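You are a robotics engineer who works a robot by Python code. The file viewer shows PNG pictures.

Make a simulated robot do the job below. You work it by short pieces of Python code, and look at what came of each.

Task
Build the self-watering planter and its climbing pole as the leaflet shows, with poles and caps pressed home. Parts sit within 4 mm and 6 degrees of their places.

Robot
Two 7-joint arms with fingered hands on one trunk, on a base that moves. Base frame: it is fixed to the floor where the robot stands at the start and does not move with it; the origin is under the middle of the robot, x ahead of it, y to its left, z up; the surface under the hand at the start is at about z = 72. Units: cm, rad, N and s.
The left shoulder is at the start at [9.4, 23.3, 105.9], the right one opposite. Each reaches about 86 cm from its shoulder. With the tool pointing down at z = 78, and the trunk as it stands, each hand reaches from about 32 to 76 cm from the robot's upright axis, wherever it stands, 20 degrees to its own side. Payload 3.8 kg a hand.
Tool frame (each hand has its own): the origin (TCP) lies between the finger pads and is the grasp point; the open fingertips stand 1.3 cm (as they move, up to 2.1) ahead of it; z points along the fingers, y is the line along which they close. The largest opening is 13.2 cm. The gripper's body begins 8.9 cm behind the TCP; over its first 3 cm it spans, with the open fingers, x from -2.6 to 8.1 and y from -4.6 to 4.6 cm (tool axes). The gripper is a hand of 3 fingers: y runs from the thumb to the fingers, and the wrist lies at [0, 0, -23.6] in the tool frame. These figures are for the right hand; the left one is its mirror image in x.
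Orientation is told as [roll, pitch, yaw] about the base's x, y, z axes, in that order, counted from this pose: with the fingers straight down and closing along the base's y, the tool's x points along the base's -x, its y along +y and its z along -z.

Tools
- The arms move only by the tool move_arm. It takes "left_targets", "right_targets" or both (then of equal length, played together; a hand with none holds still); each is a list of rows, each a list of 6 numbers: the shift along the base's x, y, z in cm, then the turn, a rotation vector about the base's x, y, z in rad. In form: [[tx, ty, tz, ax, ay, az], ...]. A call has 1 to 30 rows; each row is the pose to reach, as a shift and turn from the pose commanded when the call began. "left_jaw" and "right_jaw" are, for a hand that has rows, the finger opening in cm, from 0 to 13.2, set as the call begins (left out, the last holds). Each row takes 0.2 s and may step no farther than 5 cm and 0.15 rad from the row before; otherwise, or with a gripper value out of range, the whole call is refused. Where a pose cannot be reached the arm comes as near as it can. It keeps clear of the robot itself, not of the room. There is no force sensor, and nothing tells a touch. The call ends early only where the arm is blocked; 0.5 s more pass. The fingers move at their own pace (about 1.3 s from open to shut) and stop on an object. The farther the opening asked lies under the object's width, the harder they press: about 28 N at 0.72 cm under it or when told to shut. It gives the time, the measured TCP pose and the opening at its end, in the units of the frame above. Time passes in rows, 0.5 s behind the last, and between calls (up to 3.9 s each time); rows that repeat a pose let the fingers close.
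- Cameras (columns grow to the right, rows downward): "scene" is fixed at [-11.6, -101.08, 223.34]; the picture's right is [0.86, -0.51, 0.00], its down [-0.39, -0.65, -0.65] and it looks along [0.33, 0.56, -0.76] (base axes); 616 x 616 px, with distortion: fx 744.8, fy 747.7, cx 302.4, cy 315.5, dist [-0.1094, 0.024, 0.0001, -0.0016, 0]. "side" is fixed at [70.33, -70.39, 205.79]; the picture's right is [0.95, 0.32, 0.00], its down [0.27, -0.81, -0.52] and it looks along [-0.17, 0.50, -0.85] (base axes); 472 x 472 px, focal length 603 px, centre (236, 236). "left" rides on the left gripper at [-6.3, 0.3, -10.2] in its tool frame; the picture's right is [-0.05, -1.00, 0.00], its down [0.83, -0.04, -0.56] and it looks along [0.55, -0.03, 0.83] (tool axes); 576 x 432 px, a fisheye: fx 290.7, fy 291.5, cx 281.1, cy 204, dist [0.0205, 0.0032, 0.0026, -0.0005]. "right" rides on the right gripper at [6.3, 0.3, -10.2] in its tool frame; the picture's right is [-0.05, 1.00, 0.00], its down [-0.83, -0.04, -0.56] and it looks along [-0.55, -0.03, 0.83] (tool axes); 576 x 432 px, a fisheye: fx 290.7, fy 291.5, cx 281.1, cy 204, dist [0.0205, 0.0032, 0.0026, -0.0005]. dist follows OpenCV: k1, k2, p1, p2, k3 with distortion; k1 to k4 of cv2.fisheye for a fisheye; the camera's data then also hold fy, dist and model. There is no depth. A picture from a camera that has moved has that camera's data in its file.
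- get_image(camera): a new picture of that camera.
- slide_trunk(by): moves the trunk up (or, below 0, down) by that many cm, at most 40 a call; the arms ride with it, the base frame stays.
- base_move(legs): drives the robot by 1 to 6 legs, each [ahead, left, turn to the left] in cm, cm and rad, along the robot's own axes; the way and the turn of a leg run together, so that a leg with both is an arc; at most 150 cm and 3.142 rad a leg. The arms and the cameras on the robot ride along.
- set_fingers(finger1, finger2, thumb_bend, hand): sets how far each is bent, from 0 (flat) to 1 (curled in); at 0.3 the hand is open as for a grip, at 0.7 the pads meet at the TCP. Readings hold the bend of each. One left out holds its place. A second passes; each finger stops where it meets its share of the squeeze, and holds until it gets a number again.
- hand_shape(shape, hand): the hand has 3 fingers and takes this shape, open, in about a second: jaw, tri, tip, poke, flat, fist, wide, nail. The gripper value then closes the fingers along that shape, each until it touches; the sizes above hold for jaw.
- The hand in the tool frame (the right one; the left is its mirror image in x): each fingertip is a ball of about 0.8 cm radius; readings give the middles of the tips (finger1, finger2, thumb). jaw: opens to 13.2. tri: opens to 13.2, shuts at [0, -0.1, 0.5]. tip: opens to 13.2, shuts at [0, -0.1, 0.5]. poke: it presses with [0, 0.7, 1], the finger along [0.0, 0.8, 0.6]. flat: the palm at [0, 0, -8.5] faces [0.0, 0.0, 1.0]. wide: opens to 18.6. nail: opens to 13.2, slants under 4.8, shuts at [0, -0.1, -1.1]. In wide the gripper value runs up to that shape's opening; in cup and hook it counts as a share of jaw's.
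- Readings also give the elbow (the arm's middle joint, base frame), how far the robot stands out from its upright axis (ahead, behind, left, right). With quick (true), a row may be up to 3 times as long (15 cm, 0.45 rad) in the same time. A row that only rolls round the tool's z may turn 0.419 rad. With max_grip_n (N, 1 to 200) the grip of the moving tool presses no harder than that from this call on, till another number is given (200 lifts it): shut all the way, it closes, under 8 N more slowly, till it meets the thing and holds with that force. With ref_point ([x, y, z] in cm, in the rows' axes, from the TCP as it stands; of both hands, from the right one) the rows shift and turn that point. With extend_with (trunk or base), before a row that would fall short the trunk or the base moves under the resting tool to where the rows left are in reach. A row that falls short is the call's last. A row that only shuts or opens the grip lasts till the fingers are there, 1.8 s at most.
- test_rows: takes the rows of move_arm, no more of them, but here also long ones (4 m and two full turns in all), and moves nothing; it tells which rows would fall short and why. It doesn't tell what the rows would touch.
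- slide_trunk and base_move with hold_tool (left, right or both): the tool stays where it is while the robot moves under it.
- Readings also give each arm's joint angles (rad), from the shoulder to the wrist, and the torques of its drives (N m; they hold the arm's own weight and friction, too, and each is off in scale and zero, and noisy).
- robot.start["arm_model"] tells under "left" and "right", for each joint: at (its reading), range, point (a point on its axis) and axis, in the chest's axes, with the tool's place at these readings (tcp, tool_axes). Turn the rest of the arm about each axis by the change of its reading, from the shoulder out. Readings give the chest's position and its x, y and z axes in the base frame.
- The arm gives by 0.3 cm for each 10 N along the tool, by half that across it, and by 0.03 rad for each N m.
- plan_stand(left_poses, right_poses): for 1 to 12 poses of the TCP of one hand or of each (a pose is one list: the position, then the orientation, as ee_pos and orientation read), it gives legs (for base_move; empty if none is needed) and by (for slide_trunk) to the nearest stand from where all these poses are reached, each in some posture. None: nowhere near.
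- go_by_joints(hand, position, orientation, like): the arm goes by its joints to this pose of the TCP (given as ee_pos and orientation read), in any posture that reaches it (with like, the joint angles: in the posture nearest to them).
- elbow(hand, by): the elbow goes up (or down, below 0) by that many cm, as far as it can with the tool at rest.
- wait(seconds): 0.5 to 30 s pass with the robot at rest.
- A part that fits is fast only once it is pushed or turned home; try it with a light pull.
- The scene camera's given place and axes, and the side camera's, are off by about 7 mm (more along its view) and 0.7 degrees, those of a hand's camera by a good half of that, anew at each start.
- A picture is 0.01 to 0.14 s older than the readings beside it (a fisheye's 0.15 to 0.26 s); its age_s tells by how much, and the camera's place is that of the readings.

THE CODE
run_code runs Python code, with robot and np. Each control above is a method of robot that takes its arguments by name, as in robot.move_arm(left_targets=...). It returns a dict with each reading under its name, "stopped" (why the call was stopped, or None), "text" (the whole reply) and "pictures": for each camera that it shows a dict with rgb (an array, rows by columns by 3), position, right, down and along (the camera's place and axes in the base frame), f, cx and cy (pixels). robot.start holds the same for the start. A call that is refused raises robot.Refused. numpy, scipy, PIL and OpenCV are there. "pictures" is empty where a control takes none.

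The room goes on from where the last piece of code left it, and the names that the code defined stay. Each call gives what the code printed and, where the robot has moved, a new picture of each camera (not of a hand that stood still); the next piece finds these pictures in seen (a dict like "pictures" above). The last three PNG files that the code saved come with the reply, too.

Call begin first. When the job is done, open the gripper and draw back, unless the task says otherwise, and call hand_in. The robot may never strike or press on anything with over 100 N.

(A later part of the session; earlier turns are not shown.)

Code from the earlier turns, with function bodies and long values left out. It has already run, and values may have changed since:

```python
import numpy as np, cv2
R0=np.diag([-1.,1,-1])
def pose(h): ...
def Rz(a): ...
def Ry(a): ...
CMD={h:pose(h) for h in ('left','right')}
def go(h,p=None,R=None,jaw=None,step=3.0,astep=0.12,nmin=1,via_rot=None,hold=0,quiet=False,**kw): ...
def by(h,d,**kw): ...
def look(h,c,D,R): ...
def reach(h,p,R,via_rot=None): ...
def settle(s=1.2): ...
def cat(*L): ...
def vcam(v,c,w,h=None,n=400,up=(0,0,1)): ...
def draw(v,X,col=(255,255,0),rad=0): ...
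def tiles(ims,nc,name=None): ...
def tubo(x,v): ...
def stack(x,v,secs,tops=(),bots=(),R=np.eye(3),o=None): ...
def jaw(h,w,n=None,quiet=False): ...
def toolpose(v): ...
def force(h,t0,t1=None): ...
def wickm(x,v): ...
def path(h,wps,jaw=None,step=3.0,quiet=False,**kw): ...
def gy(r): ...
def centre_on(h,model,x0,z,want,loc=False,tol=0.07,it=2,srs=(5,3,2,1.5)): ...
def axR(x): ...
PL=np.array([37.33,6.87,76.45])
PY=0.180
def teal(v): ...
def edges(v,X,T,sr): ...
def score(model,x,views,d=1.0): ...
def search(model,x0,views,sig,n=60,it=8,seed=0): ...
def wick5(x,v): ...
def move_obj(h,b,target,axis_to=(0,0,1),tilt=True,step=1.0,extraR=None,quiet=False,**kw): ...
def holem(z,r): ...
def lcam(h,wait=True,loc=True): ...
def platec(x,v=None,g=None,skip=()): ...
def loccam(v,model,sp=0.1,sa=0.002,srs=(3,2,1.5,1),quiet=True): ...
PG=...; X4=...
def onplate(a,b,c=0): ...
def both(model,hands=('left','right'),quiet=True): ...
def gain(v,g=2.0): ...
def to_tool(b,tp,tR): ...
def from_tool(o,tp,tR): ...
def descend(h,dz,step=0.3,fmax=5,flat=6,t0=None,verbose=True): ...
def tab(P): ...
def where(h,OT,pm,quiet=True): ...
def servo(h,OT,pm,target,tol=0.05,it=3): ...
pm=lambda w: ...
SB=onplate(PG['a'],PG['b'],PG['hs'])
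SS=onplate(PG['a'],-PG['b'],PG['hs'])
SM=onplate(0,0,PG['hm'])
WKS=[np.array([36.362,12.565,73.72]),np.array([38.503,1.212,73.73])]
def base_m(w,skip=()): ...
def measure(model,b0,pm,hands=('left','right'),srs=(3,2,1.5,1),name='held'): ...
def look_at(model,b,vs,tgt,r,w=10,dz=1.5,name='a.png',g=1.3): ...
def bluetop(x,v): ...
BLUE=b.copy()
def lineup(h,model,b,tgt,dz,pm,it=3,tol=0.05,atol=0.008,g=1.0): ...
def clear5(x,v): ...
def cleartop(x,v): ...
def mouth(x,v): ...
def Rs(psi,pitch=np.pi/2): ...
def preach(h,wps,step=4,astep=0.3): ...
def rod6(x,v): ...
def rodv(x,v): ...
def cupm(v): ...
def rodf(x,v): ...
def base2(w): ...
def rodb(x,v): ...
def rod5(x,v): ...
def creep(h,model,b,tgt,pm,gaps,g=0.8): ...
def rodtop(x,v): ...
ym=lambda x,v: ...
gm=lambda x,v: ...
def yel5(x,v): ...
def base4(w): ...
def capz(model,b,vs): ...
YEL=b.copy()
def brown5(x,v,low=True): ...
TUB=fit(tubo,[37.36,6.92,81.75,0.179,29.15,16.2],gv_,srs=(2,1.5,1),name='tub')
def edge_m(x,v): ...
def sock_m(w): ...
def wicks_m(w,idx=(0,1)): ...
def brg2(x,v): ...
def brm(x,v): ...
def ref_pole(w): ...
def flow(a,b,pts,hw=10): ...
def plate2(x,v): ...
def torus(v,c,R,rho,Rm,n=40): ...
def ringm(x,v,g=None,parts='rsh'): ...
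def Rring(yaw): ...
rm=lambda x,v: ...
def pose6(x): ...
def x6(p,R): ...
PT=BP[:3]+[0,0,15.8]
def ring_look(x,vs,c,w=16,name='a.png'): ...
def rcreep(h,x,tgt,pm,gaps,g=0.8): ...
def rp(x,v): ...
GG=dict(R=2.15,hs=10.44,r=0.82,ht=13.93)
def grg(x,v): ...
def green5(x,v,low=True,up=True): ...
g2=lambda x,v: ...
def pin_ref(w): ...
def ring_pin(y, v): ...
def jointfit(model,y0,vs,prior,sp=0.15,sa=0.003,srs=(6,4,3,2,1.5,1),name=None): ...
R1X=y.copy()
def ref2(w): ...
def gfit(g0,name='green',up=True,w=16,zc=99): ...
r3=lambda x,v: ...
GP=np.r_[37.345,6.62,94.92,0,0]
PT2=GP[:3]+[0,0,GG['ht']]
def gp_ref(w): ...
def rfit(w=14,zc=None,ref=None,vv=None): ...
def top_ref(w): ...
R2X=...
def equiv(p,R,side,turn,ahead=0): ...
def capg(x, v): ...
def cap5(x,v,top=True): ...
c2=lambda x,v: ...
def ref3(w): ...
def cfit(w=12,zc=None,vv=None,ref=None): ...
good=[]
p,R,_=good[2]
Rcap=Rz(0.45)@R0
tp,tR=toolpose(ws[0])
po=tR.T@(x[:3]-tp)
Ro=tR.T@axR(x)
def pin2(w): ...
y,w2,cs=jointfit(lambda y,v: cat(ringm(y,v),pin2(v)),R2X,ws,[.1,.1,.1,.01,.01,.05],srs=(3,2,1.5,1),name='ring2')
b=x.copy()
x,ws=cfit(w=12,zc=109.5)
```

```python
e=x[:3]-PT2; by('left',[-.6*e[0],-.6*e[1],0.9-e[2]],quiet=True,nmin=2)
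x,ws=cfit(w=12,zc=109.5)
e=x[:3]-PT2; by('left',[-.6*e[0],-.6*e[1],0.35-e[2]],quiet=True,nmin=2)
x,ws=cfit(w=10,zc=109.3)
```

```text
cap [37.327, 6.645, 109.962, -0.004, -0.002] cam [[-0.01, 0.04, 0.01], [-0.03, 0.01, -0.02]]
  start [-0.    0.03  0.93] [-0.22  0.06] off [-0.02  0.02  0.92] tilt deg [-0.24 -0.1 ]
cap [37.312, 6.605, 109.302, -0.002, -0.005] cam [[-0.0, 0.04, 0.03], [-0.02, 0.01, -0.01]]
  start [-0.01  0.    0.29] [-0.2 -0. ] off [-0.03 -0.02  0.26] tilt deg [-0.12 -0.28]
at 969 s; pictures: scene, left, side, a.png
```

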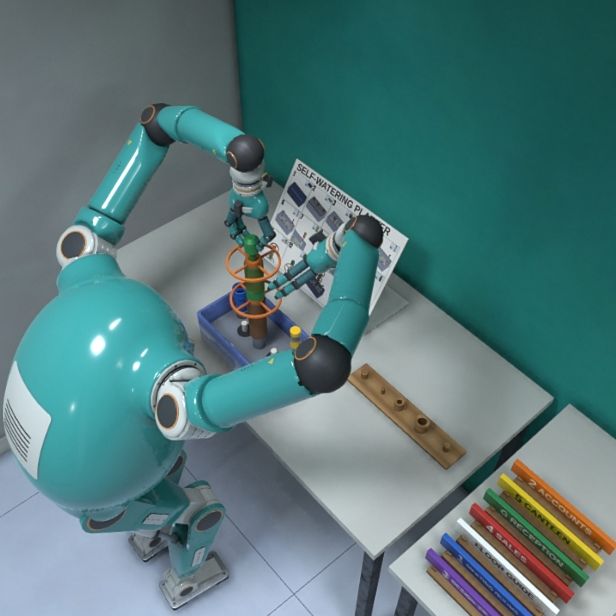

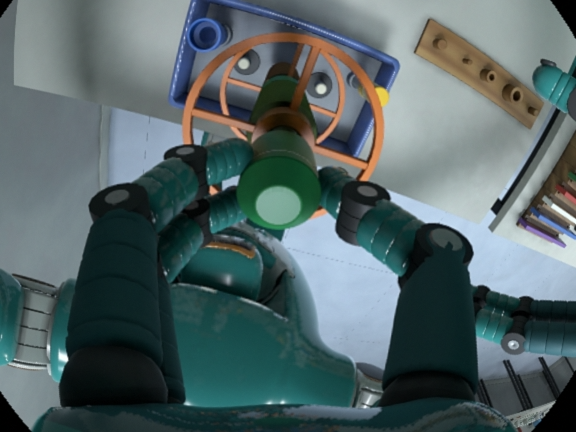

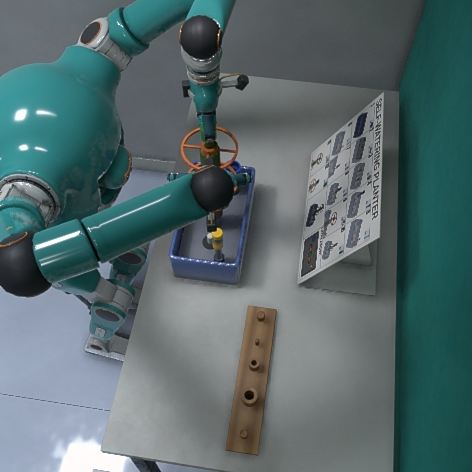

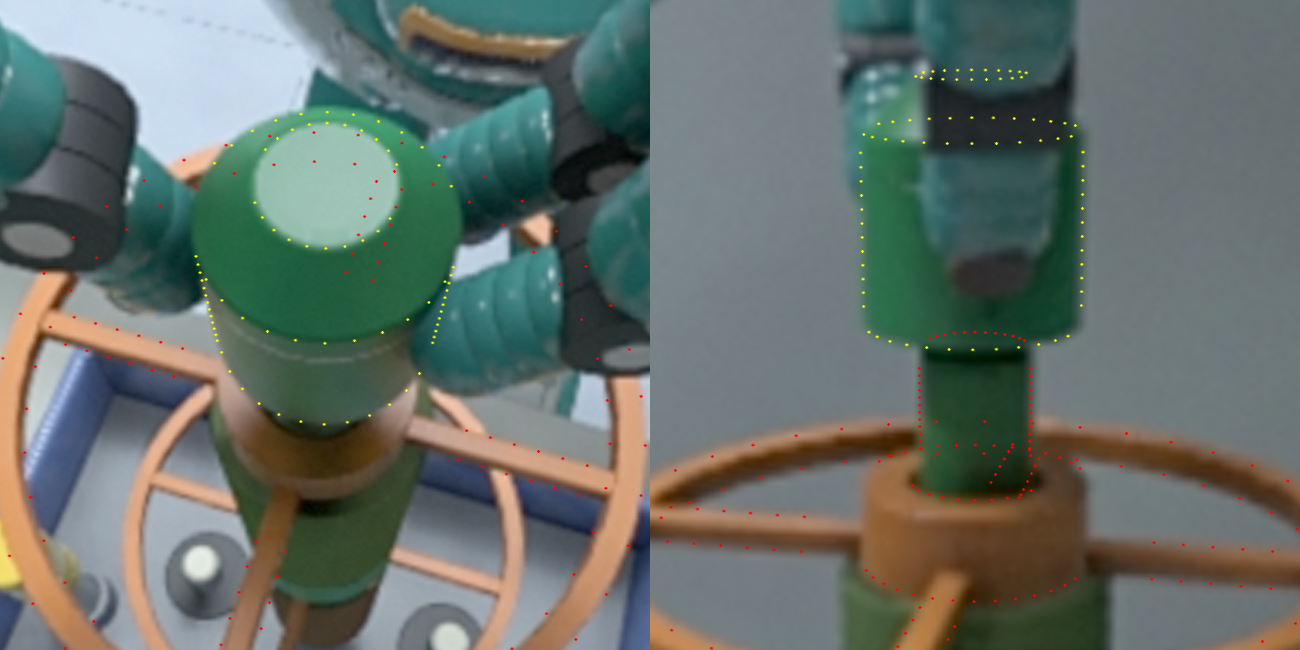

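```python
rv0=lcam('right',False,False)
by('left',[0.02,0.01,-0.05],quiet=True,nmin=2)
done,t0=descend('left',1.4,step=0.2,fmax=4,flat=3)
x,ws=cfit(w=10,zc=108.5)
```

```text
0.20 z111.62 e-0.08 F(-0.6 -0.2 -0.5) | 0.40 z111.36 e-0.14 F(-0.4 0.3 0.1) | 0.60 z111.26 e-0.04 F(0.3 -0.1 -1.2) | 0.80 z111.00 e-0.10 F(-0.3 -0.8 -0.3) | 1.00 z110.86 e-0.04 F(-0.5 -0.6 -0.2) | 1.20 z110.56 e-0.14 F(-0.2 -0.0 0.9) | 1.40 z110.40 e-0.10 F(-0.3 -0.3 0.4)
cap [37.374, 6.605, 107.908, -0.02, -0.006] cam [[-0.01, 0.02, 0.01], [-0.04, 0.0, -0.01]]
  start [ 0.04 -0.02 -1.11] [-0.24 -0.06] off [ 0.03 -0.02 -1.13] tilt deg [-1.16 -0.35]
at 976 s; pictures: scene, left, side, a.png
```

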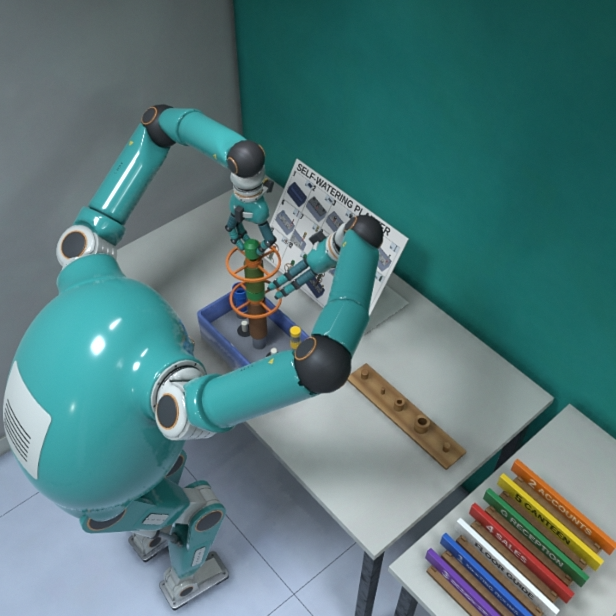

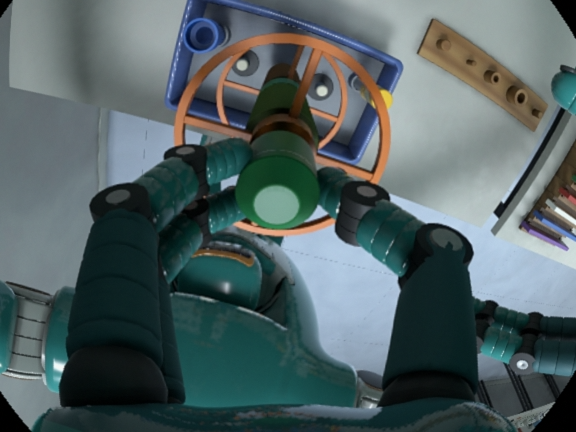

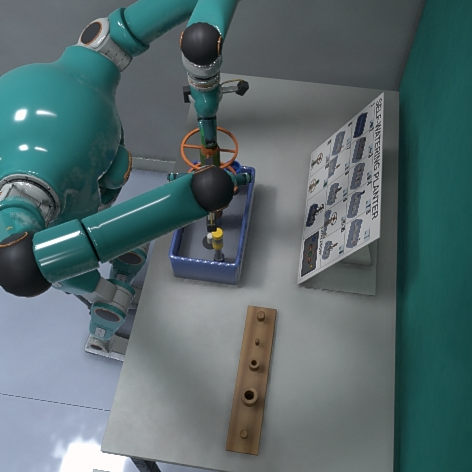

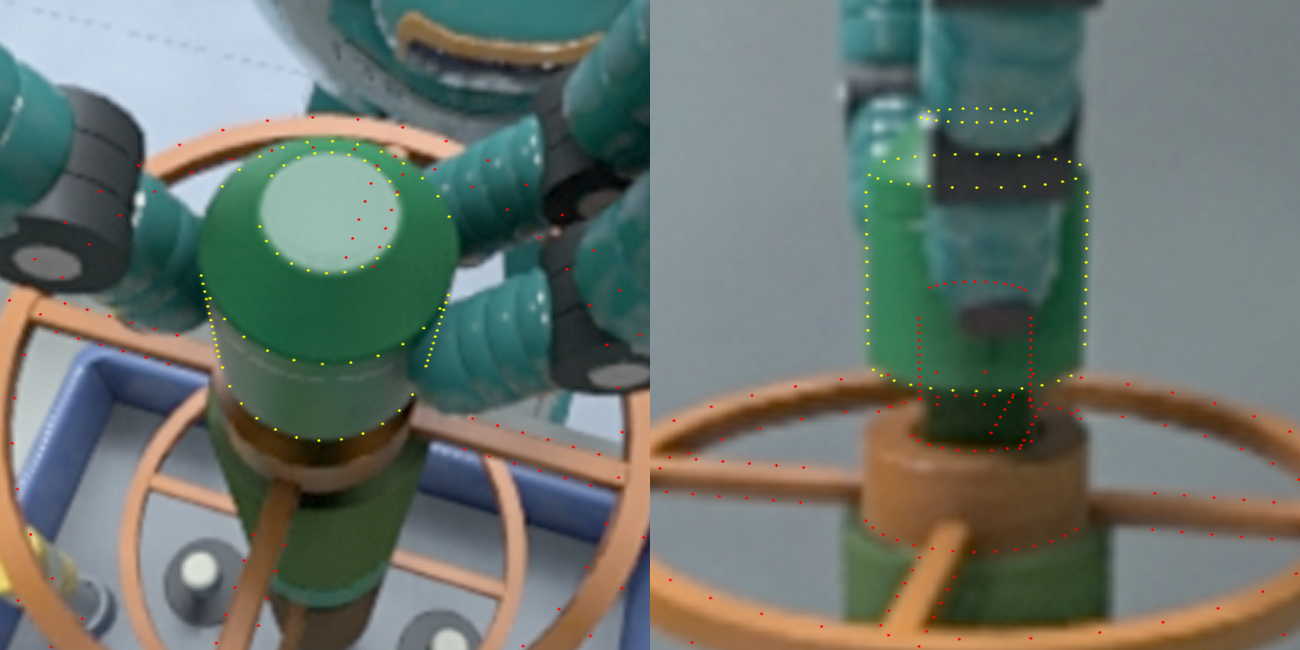

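```python
jaw('left',0,n=26)
done,t0=descend('left',1.6,step=0.2,fmax=7,flat=4,t0=t0)
x,ws=cfit(w=10,zc=108); print(x[2]-R2X[2]-1.35)
```

```text
left gap 2.56 tips [[-1.2, 2.06, 0.56], [1.17, 2.03, 0.54], [0.02, -2.04, 0.25]] bend [0.63, 0.63, 0.62]
0.20 z110.22 e-0.08 F(-0.4 -1.1 -0.8) | 0.40 z110.03 e-0.07 F(-0.3 -1.1 -1.5) | 0.60 z109.90 e0.00 F(-1.0 -2.2 0.6) | 0.80 z109.69 e-0.01 F(-0.3 -0.5 0.9) | 1.00 z109.56 e0.06 F(-0.4 -0.2 0.1) | 1.20 z109.34 e0.04 F(0.5 -0.6 0.1) | 1.40 z109.25 e0.15 F(-0.2 -1.0 5.6) | 1.60 z109.22 e0.32 F(-0.9 -0.8 8.7) | STOP
cap [37.394, 6.573, 106.834, -0.011, -0.007] cam [[-0.0, 0.01, 0.01], [-0.01, 0.02, -0.06]]
  start [ 0.06 -0.06 -2.33] [-0.24 -0.04] off [ 0.05 -0.05 -2.21] tilt deg [-0.62 -0.38]
-0.0273094449404625
at 983 s; pictures: scene, left, side, a.png
```

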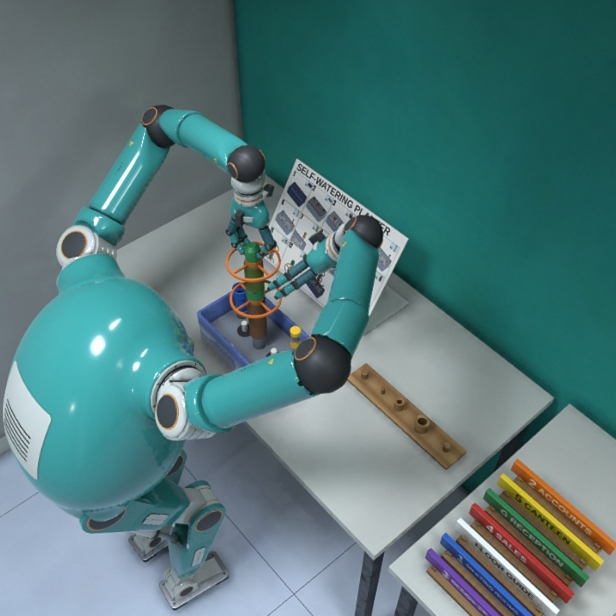

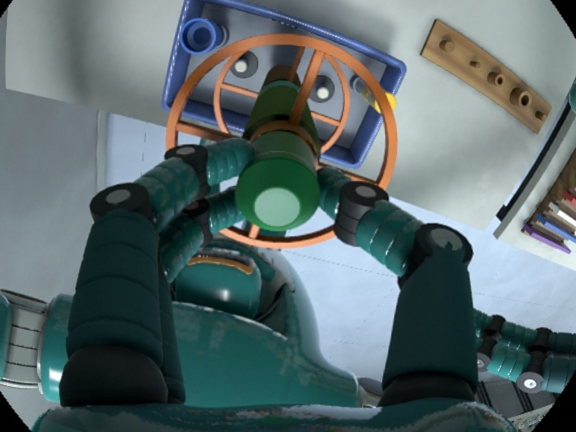

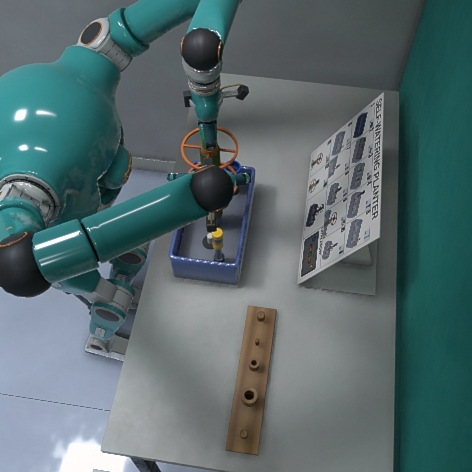

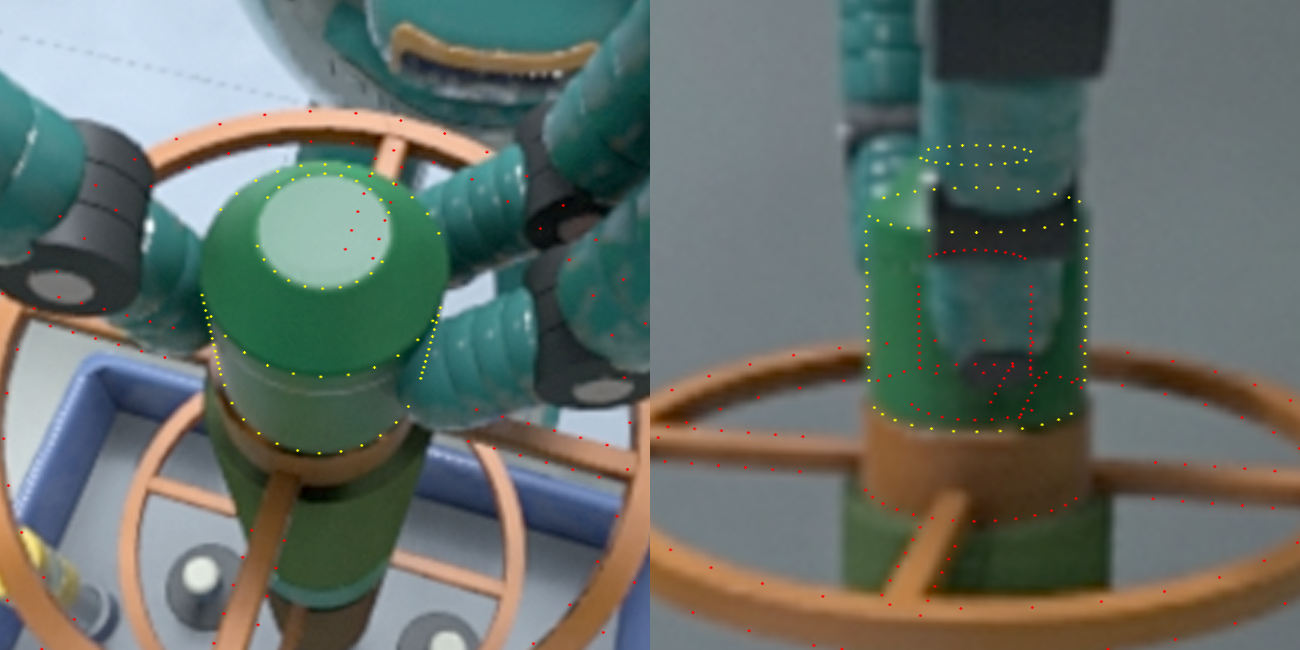

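```python
done2,t0=descend('left',1.2,step=0.15,fmax=23,flat=6,t0=t0)
robot.wait(seconds=0.8)
x,ws=cfit(w=10,zc=108); print(x[2]-R2X[2]-1.35, force('left',t0),pose('left')[0],CMD['left'][0])
```

```text
0.15 z109.29 e0.54 F(1.8 -0.6 9.5) | 0.30 z109.25 e0.65 F(-0.0 -0.5 14.9) | 0.45 z109.25 e0.80 F(0.7 0.7 15.8) | 0.60 z109.23 e0.93 F(1.0 1.3 18.2) | 0.75 z109.21 e1.06 F(1.3 1.1 20.5) | 0.90 z109.12 e1.12 F(0.3 0.5 23.1) | STOP
cap [37.395, 6.559, 106.825, -0.013, -0.009] cam [[-0.01, 0.0, 0.01], [0.0, 0.01, -0.02]]
  start [ 0.04 -0.06 -2.47] [-0.48 -0.37] off [ 0.05 -0.06 -2.21] tilt deg [-0.72 -0.53]
-0.036197466319995986 [ 0.62  0.56 22.24] [ 37.64   6.61 109.12] [ 37.44   6.69 108.  ]
at 988 s; pictures: scene, side, a.png
```

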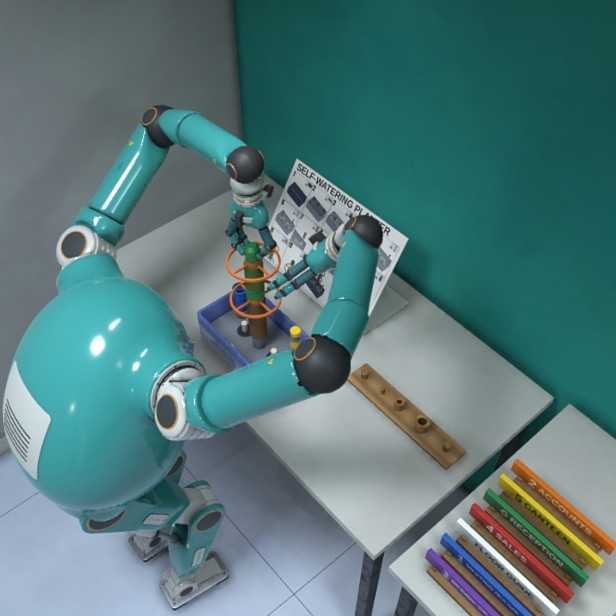

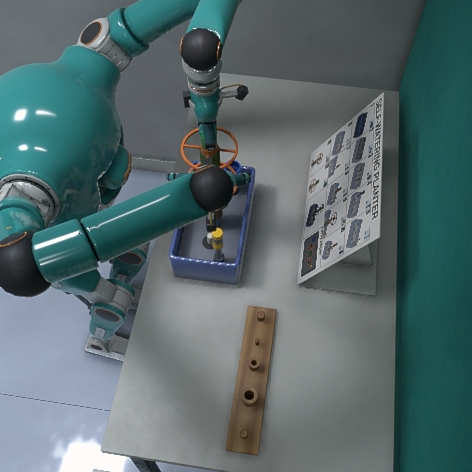

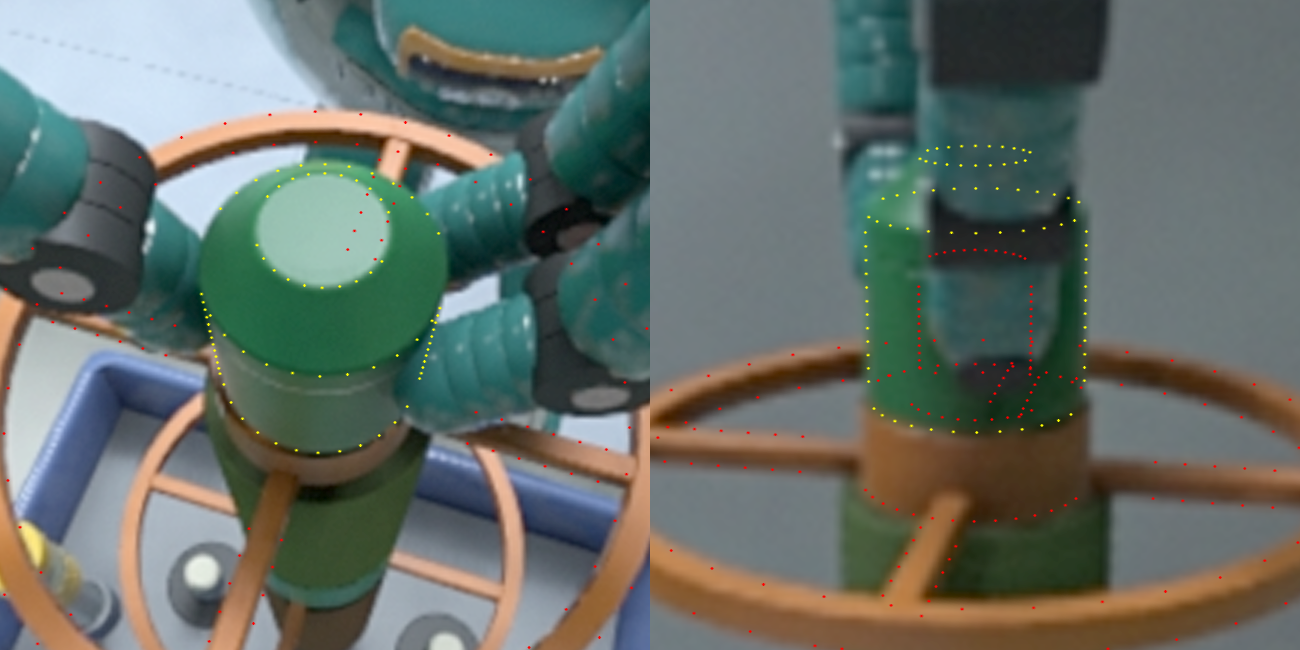

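```python
for k in range(4):
    by('left',[0,0,0.28],quiet=True,nmin=2); print(round(CMD['left'][0][2],2),pose('left')[0],force('left',t0))
a=lcam('right',True,False)
dl=(a['position']-PT2); dl[2]=0; dl/=np.linalg.norm(dl)
lat=np.array([-dl[1],dl[0],0])
pts=[np.r_[GP[:2],105.9]+dl*5.8, np.r_[GP[:2],105.75]+lat*5.8, np.r_[GP[:2],97.3]+dl*2.1, np.r_[GP[:2],93.9]+dl*5.8, np.r_[GP[:2],93.9]+lat*5.8]
for k in range(4):
    by('left',[0,0,0.15],quiet=True,nmin=2); b=lcam('right',True,False); f=flow(a,b,pts)
    print(round(CMD['left'][0][2],2),pose('left')[0],force('left',t0),f)
    if f[0] is not None and f[0]>0.09: break
tiles([gain(vcam(v,np.r_[PT[:2],107],10,10,600),1.3) for v in (a,b)],2,'a.png')
```

```text
108.28 [ 37.64   6.6  109.14] [ 1.38  1.36 18.4 ]
108.56 [ 37.64   6.62 109.17] [ 1.37  0.5  12.78]
108.84 [ 37.45   6.67 109.22] [ 1.7  -1.18  7.42]
109.12 [ 37.47   6.65 109.25] [ 0.68 -0.17  2.78]
109.27 [ 37.54   6.6  109.3 ] [ 0.44 -0.26  2.18] [0.01, 0.01, -0.01, 0.01, 0.01]
109.42 [ 37.49   6.84 109.3 ] [-0.36 -0.64 -1.17] [0.06, 0.05, 0.11, 0.11, 0.03]
109.57 [ 37.45   6.83 109.28] [-0.24  0.41 -4.83] [0.17, 0.14, -0.03, 0.23, 0.03]
at 997 s; pictures: scene, side, a.png
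```

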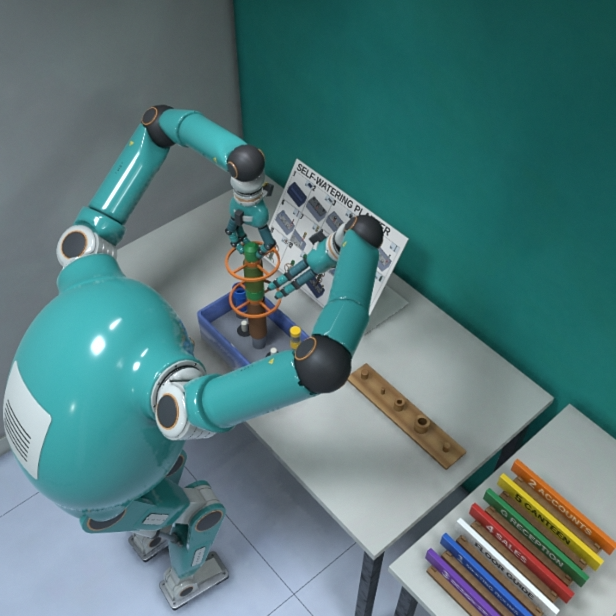

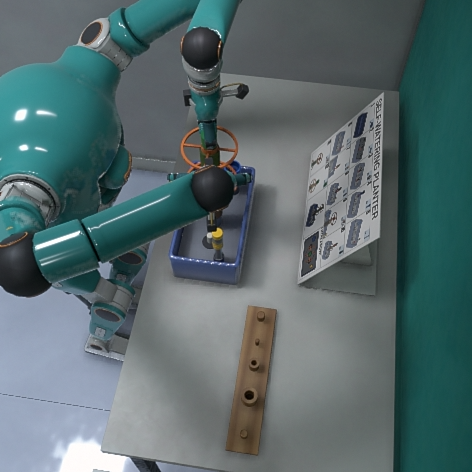

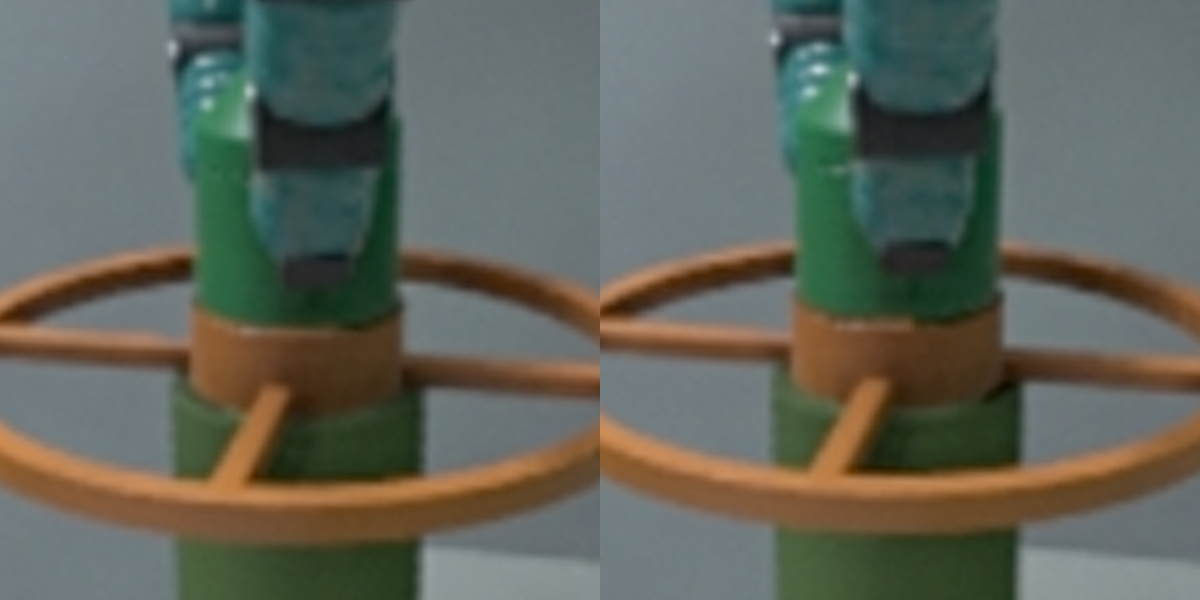

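```python
for k in range(3):
    by('left',[0,0,-0.16],quiet=True,nmin=2); print(round(CMD['left'][0][2],2),pose('left')[0],force('left',t0))
jaw('left',0,n=8); jaw('left',4.4); jaw('left',7.0)
b=lcam('right',True,False); print(flow(a,b,pts))
by('left',[0,0,6],step=1.5)
v=lcam('left',True,False); b=lcam('right',False,False)
tiles([gain(vcam(w,np.r_[PT[:2],100],34,34,700),1.3) for w in (v,b)],2,'a.png')
```

```text
109.41 [ 37.51   6.62 109.33] [-0.56 -0.66 -1.15]
109.25 [ 37.51   6.6  109.31] [ 0.09 -0.51  0.88]
109.09 [ 37.44   6.72 109.29] [-0.81 -0.95  6.37]
left gap 2.66 tips [[-1.18, 1.88, 0.47], [1.25, 1.98, 0.39], [0.02, -2.24, 0.41]] bend [0.63, 0.63, 0.62]
left gap 4.39 tips [[-1.21, 2.91, 0.44], [1.2, 3.01, 0.46], [0.06, -3.08, 0.37]] bend [0.57, 0.57, 0.57]
left gap 6.9 tips [[-1.17, 4.18, 0.46], [1.22, 4.34, 0.48], [-0.04, -4.4, 0.41]] bend [0.49, 0.49, 0.49]
[0.03, 0.03, 0.03, 0.07, 0.0]
left at [ 37.52   6.77 115.16] err [0.08 0.08 0.07] aerr [-0.3 -0.2  0.2] gap 6.9 t 1004.8
at 1006 s; pictures: scene, left, side, a.png
```

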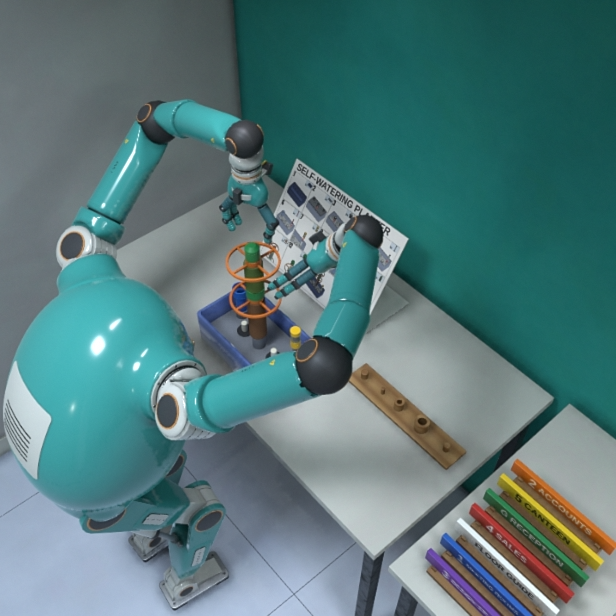

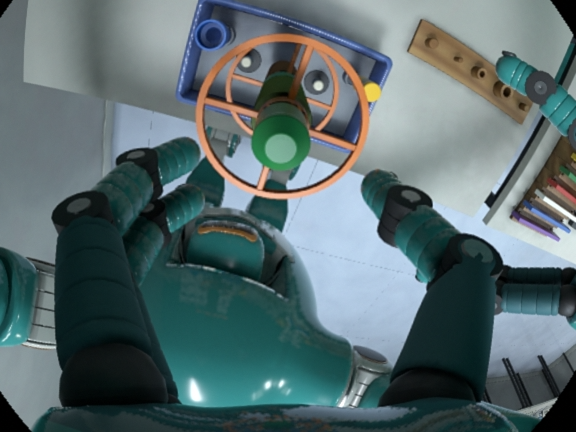

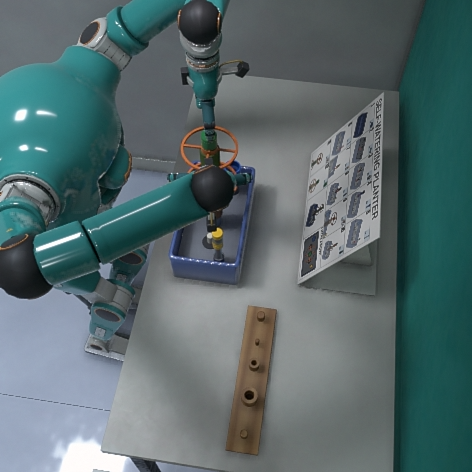

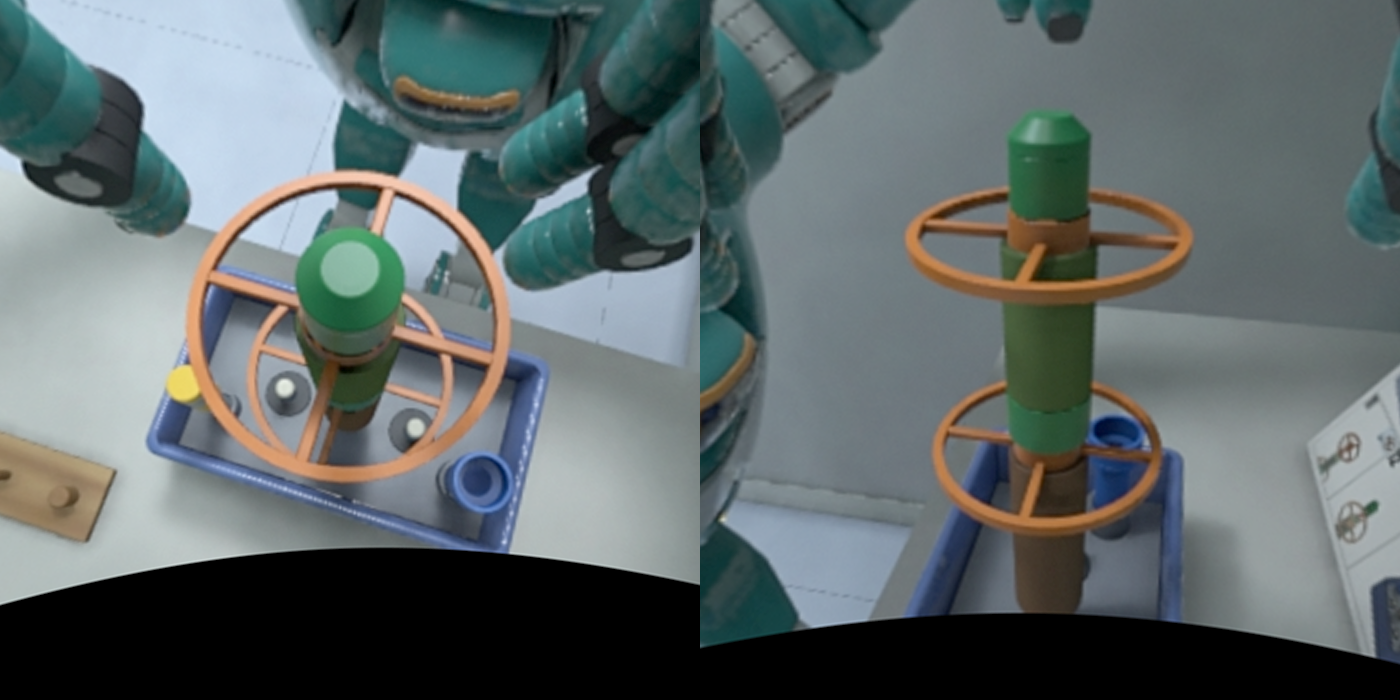

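```python
Rl=Rz(0.85)@Ry(0.3)@R0; pl=look('left',[37.3,6.9,84],34,Rl); print(pl,np.linalg.norm((pl-PT)[:2]))
wl=[(np.array([47,20,116.]),Rl),(pl,Rl)]
Rr=Rz(2.0)@Ry(-0.3)@R0; pr_=look('right',[37.3,6.9,84],35,Rr); print(pr_,np.linalg.norm((pr_-PT)[:2]))
wr=[(np.array([45,-11,111.]),Rz(2.0)@Ry(-0.6)@R0),(pr_,Rr)]
print(preach('left',wl),preach('right',wr))
print('TUB',TUB,'PL',PL,'PY',PY,'SM',SM,'SB',SB,'SS',SS,'BLUE',BLUE,'YEL',YEL,'WKS',WKS,'PG',PG)
```

```text
[48.09 20.28 97.55] 17.35413398029316
[44.08 -9.73 98.18] 17.71961544595132
True True
TUB [37.33  6.91 81.69  0.18 29.14 16.27] PL [37.33  6.87 76.45] PY 0.18 SM [37.4  6.9 81.1] SB [38.41 18.03 79.04] SS [42.28 -3.16 79.04] BLUE [38.82 18.54 73.37  0.04 -0.03] YEL [42.34 -3.18 84.11  0.01 -0.02] WKS [array([36.36, 12.56, 73.72]), array([38.5 ,  1.21, 73.73])] PG {'hm': np.float64(4.514975280871617), 'hs': np.float64(2.459253078785166), 'Rm': np.float64(1.7030198461979573), 'rm': np.float64(1.0665560135129357), 'Rs': np.float64(1.3333297425980122), 'rs': np.float64(0.9070158966698295), 'Rb': np.float64(1.8360368826815017), 'rb': np.float64(1.4141443806287581), 'rh': np.float64(1.5452616842452471), 'a': np.float64(2.9935604702620036), 'b': np.float64(10.773966792050832), 'c': np.float64(5.7972042052031885)}
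at 1006 s; pictures: scene, side
```

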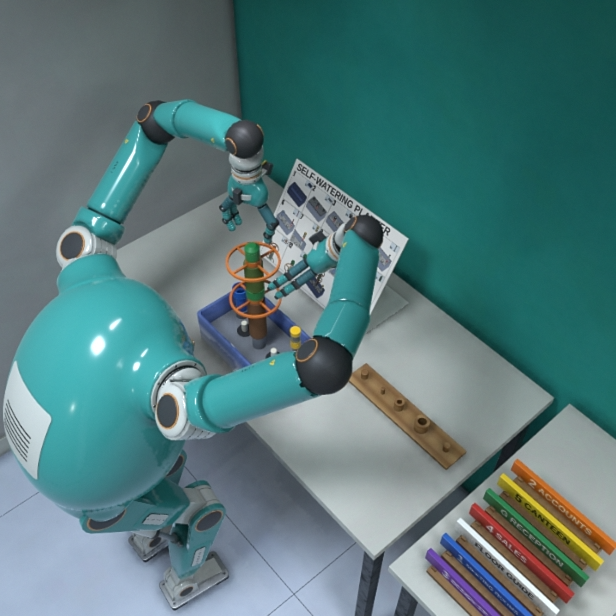

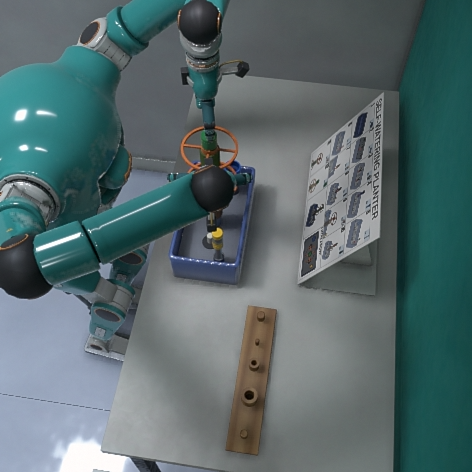

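```python
path('left',wl,step=2.5); path('right',wr,step=2.5)
settle(); fv=[lcam(h,False,False) for h in ('left','right')]
def fullm(v):
    return cat(plate2(np.r_[PL[0],PL[1]-0.18,X4[2],0.18],v),bluetop(BLUE,v),yel5(YEL,v),ringm(R1X,v,parts='rs'))
print(X4)
tiles([draw(draw(gain(vcam(v,np.array([37.3,6.9,83]),36,36,900),1.3),fullm(v)[0]),tubo(TUB,v)[0],(255,0,0)) for v in fv],2,'a.png')
```

```text
left at [48.38 20.3  97.56] err [0.29 0.02 0.01] aerr [-0.  -0.3 -0. ] gap 6.91 t 1009.4
right at [44.16 -9.74 98.13] err [ 0.08 -0.01 -0.05] aerr [ 0.3 -0.   0.1] gap 13.13 t 1011.6
[37.4   6.9  76.58  0.18]
at 1013 s; pictures: scene, right, left, side, a.png
```

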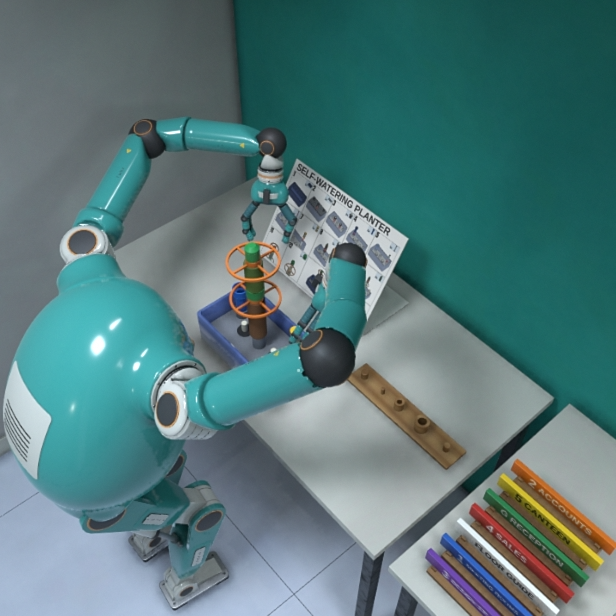

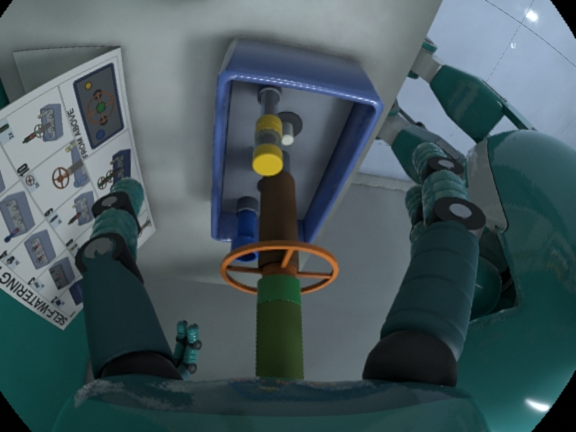

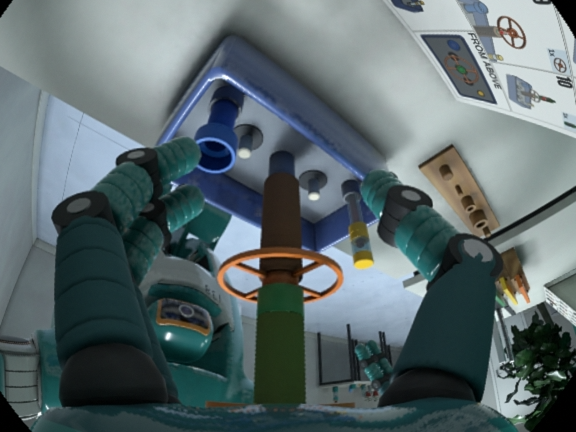

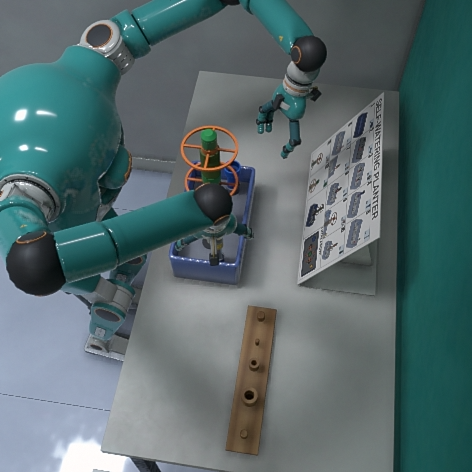

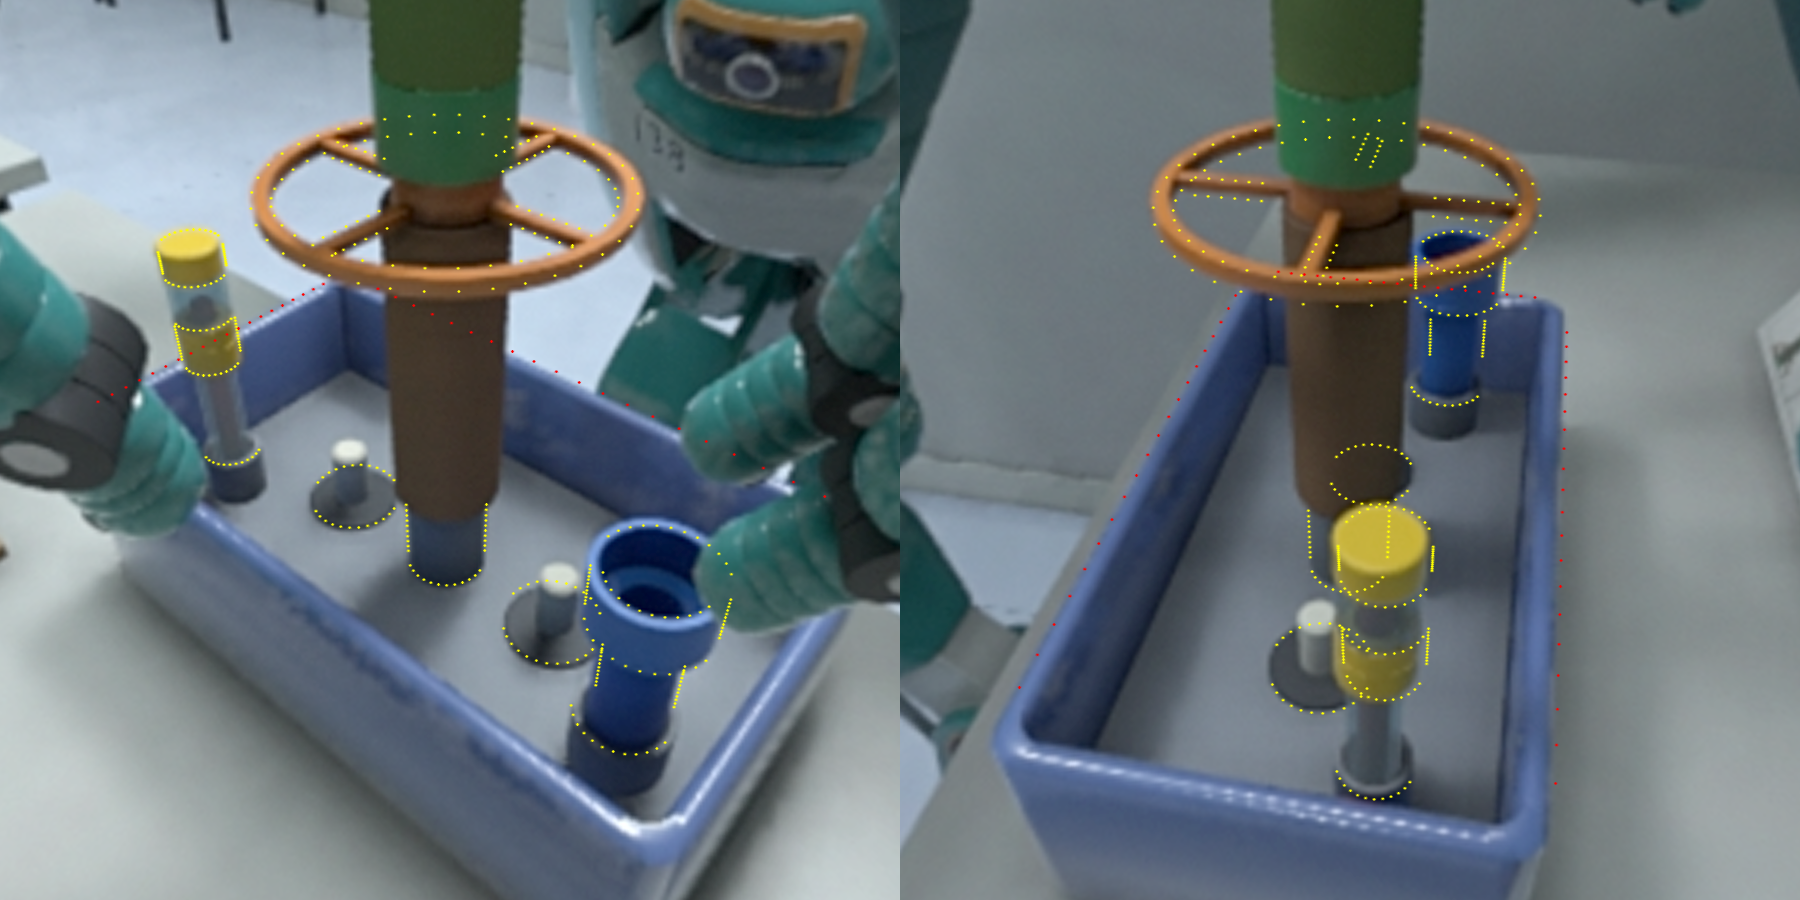

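```python
cb=np.array([38.4,18.0,80.]); cy=np.array([42.3,-3.3,82.])
plan=[]
for h,c,yaw,tl,D in (('left',cb,0.18,0.25,27),('left',cb,1.75,0.25,27),('right',cy,1.75,-0.25,27),('right',cy,2.9,-0.25,27),('right',cy,3.32,-0.25,27)):
    R=Rz(yaw)@Ry(tl)@R0; p=look(h,c,D,R); print(h,yaw,p,'to pole',round(np.linalg.norm((p-PT)[:2]),1),'to tube',round(np.linalg.norm((p-c)[:2]),1),reach(h,p,R)); plan.append((h,p,R))
```

```text
left 0.18 [49.43 20.53 89.72] to pole 18.4 to tube 11.3 True
left 1.75 [35.88 29.03 89.72] to pole 22.4 to tube 11.3 True
right 1.75 [ 43.81 -14.51  91.72] to pole 22.1 to tube 11.3 True
NOT REACHED [53.2 -6.5 91.7] right hand would fall short: row 2, 3, 4 (row 2: joint 2 at its end (1 is at the shoulder); short by 1.1 cm and 0.087 rad; another posture of the arm reaches the last pose; with extend_with the robot looks for a place from which the rows are in reach)
right 2.9 [53.15 -6.5  91.72] to pole 20.6 to tube 11.3 False
NOT REACHED [53.5 -1.8 91.7] right hand would fall short: row 2, 3, 4, 5 (row 2: joint 2 at its end (1 is at the shoulder); short by 1.9 cm and 0.175 rad; another posture of the arm reaches the last pose; with extend_with the robot looks for a place from which the rows are in reach)
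right 3.32 [53.52 -1.8  91.72] to pole 18.3 to tube 11.3 False
at 1013 s; pictures: scene, side
```

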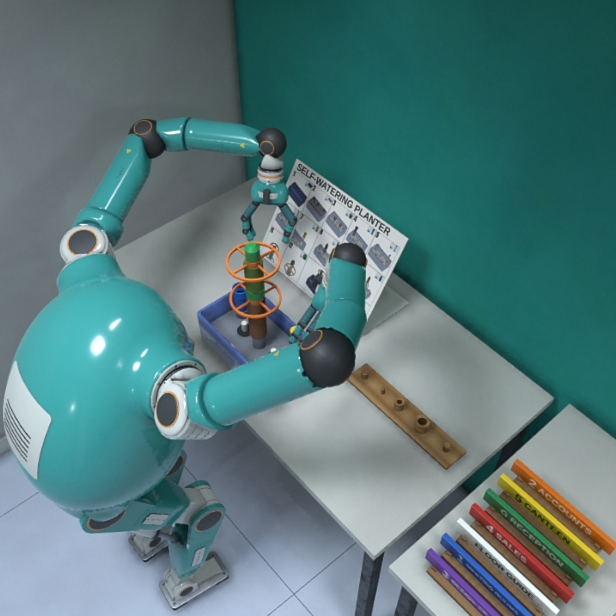

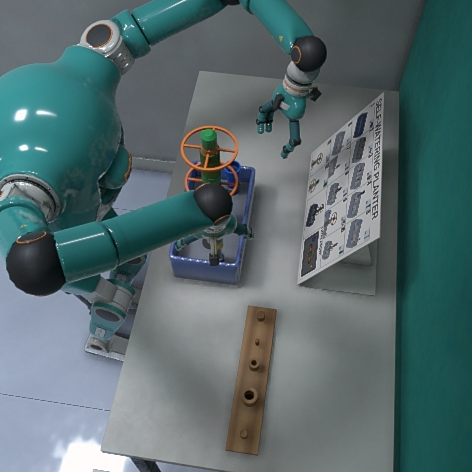

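```python
FV=list(fv)
h,p,R=plan[0]; go(h,p+[0,0,1.5],R,jaw=13.2,step=2,quiet=True); 
h,p,R=plan[2]; go(h,p+[0,0,1.5],R,step=2,quiet=True)
settle(); FV+=[lcam(h,False,False) for h in ('left','right')]
h,p,R=plan[1]; path(h,[(np.array([46,28,94.]),Rz(1.0)@Ry(0.25)@R0),(p+[0,0,1.5],R)],step=2,quiet=True)
FV.append(lcam('left',True,False))
tiles([gain(vcam(v,c,22,22,600),1.4) for v,c in zip(FV[2:],(cb,cy,cb))],3,'a.png')
```

```text
at 1021 s; pictures: scene, right, left, side, a.png
```

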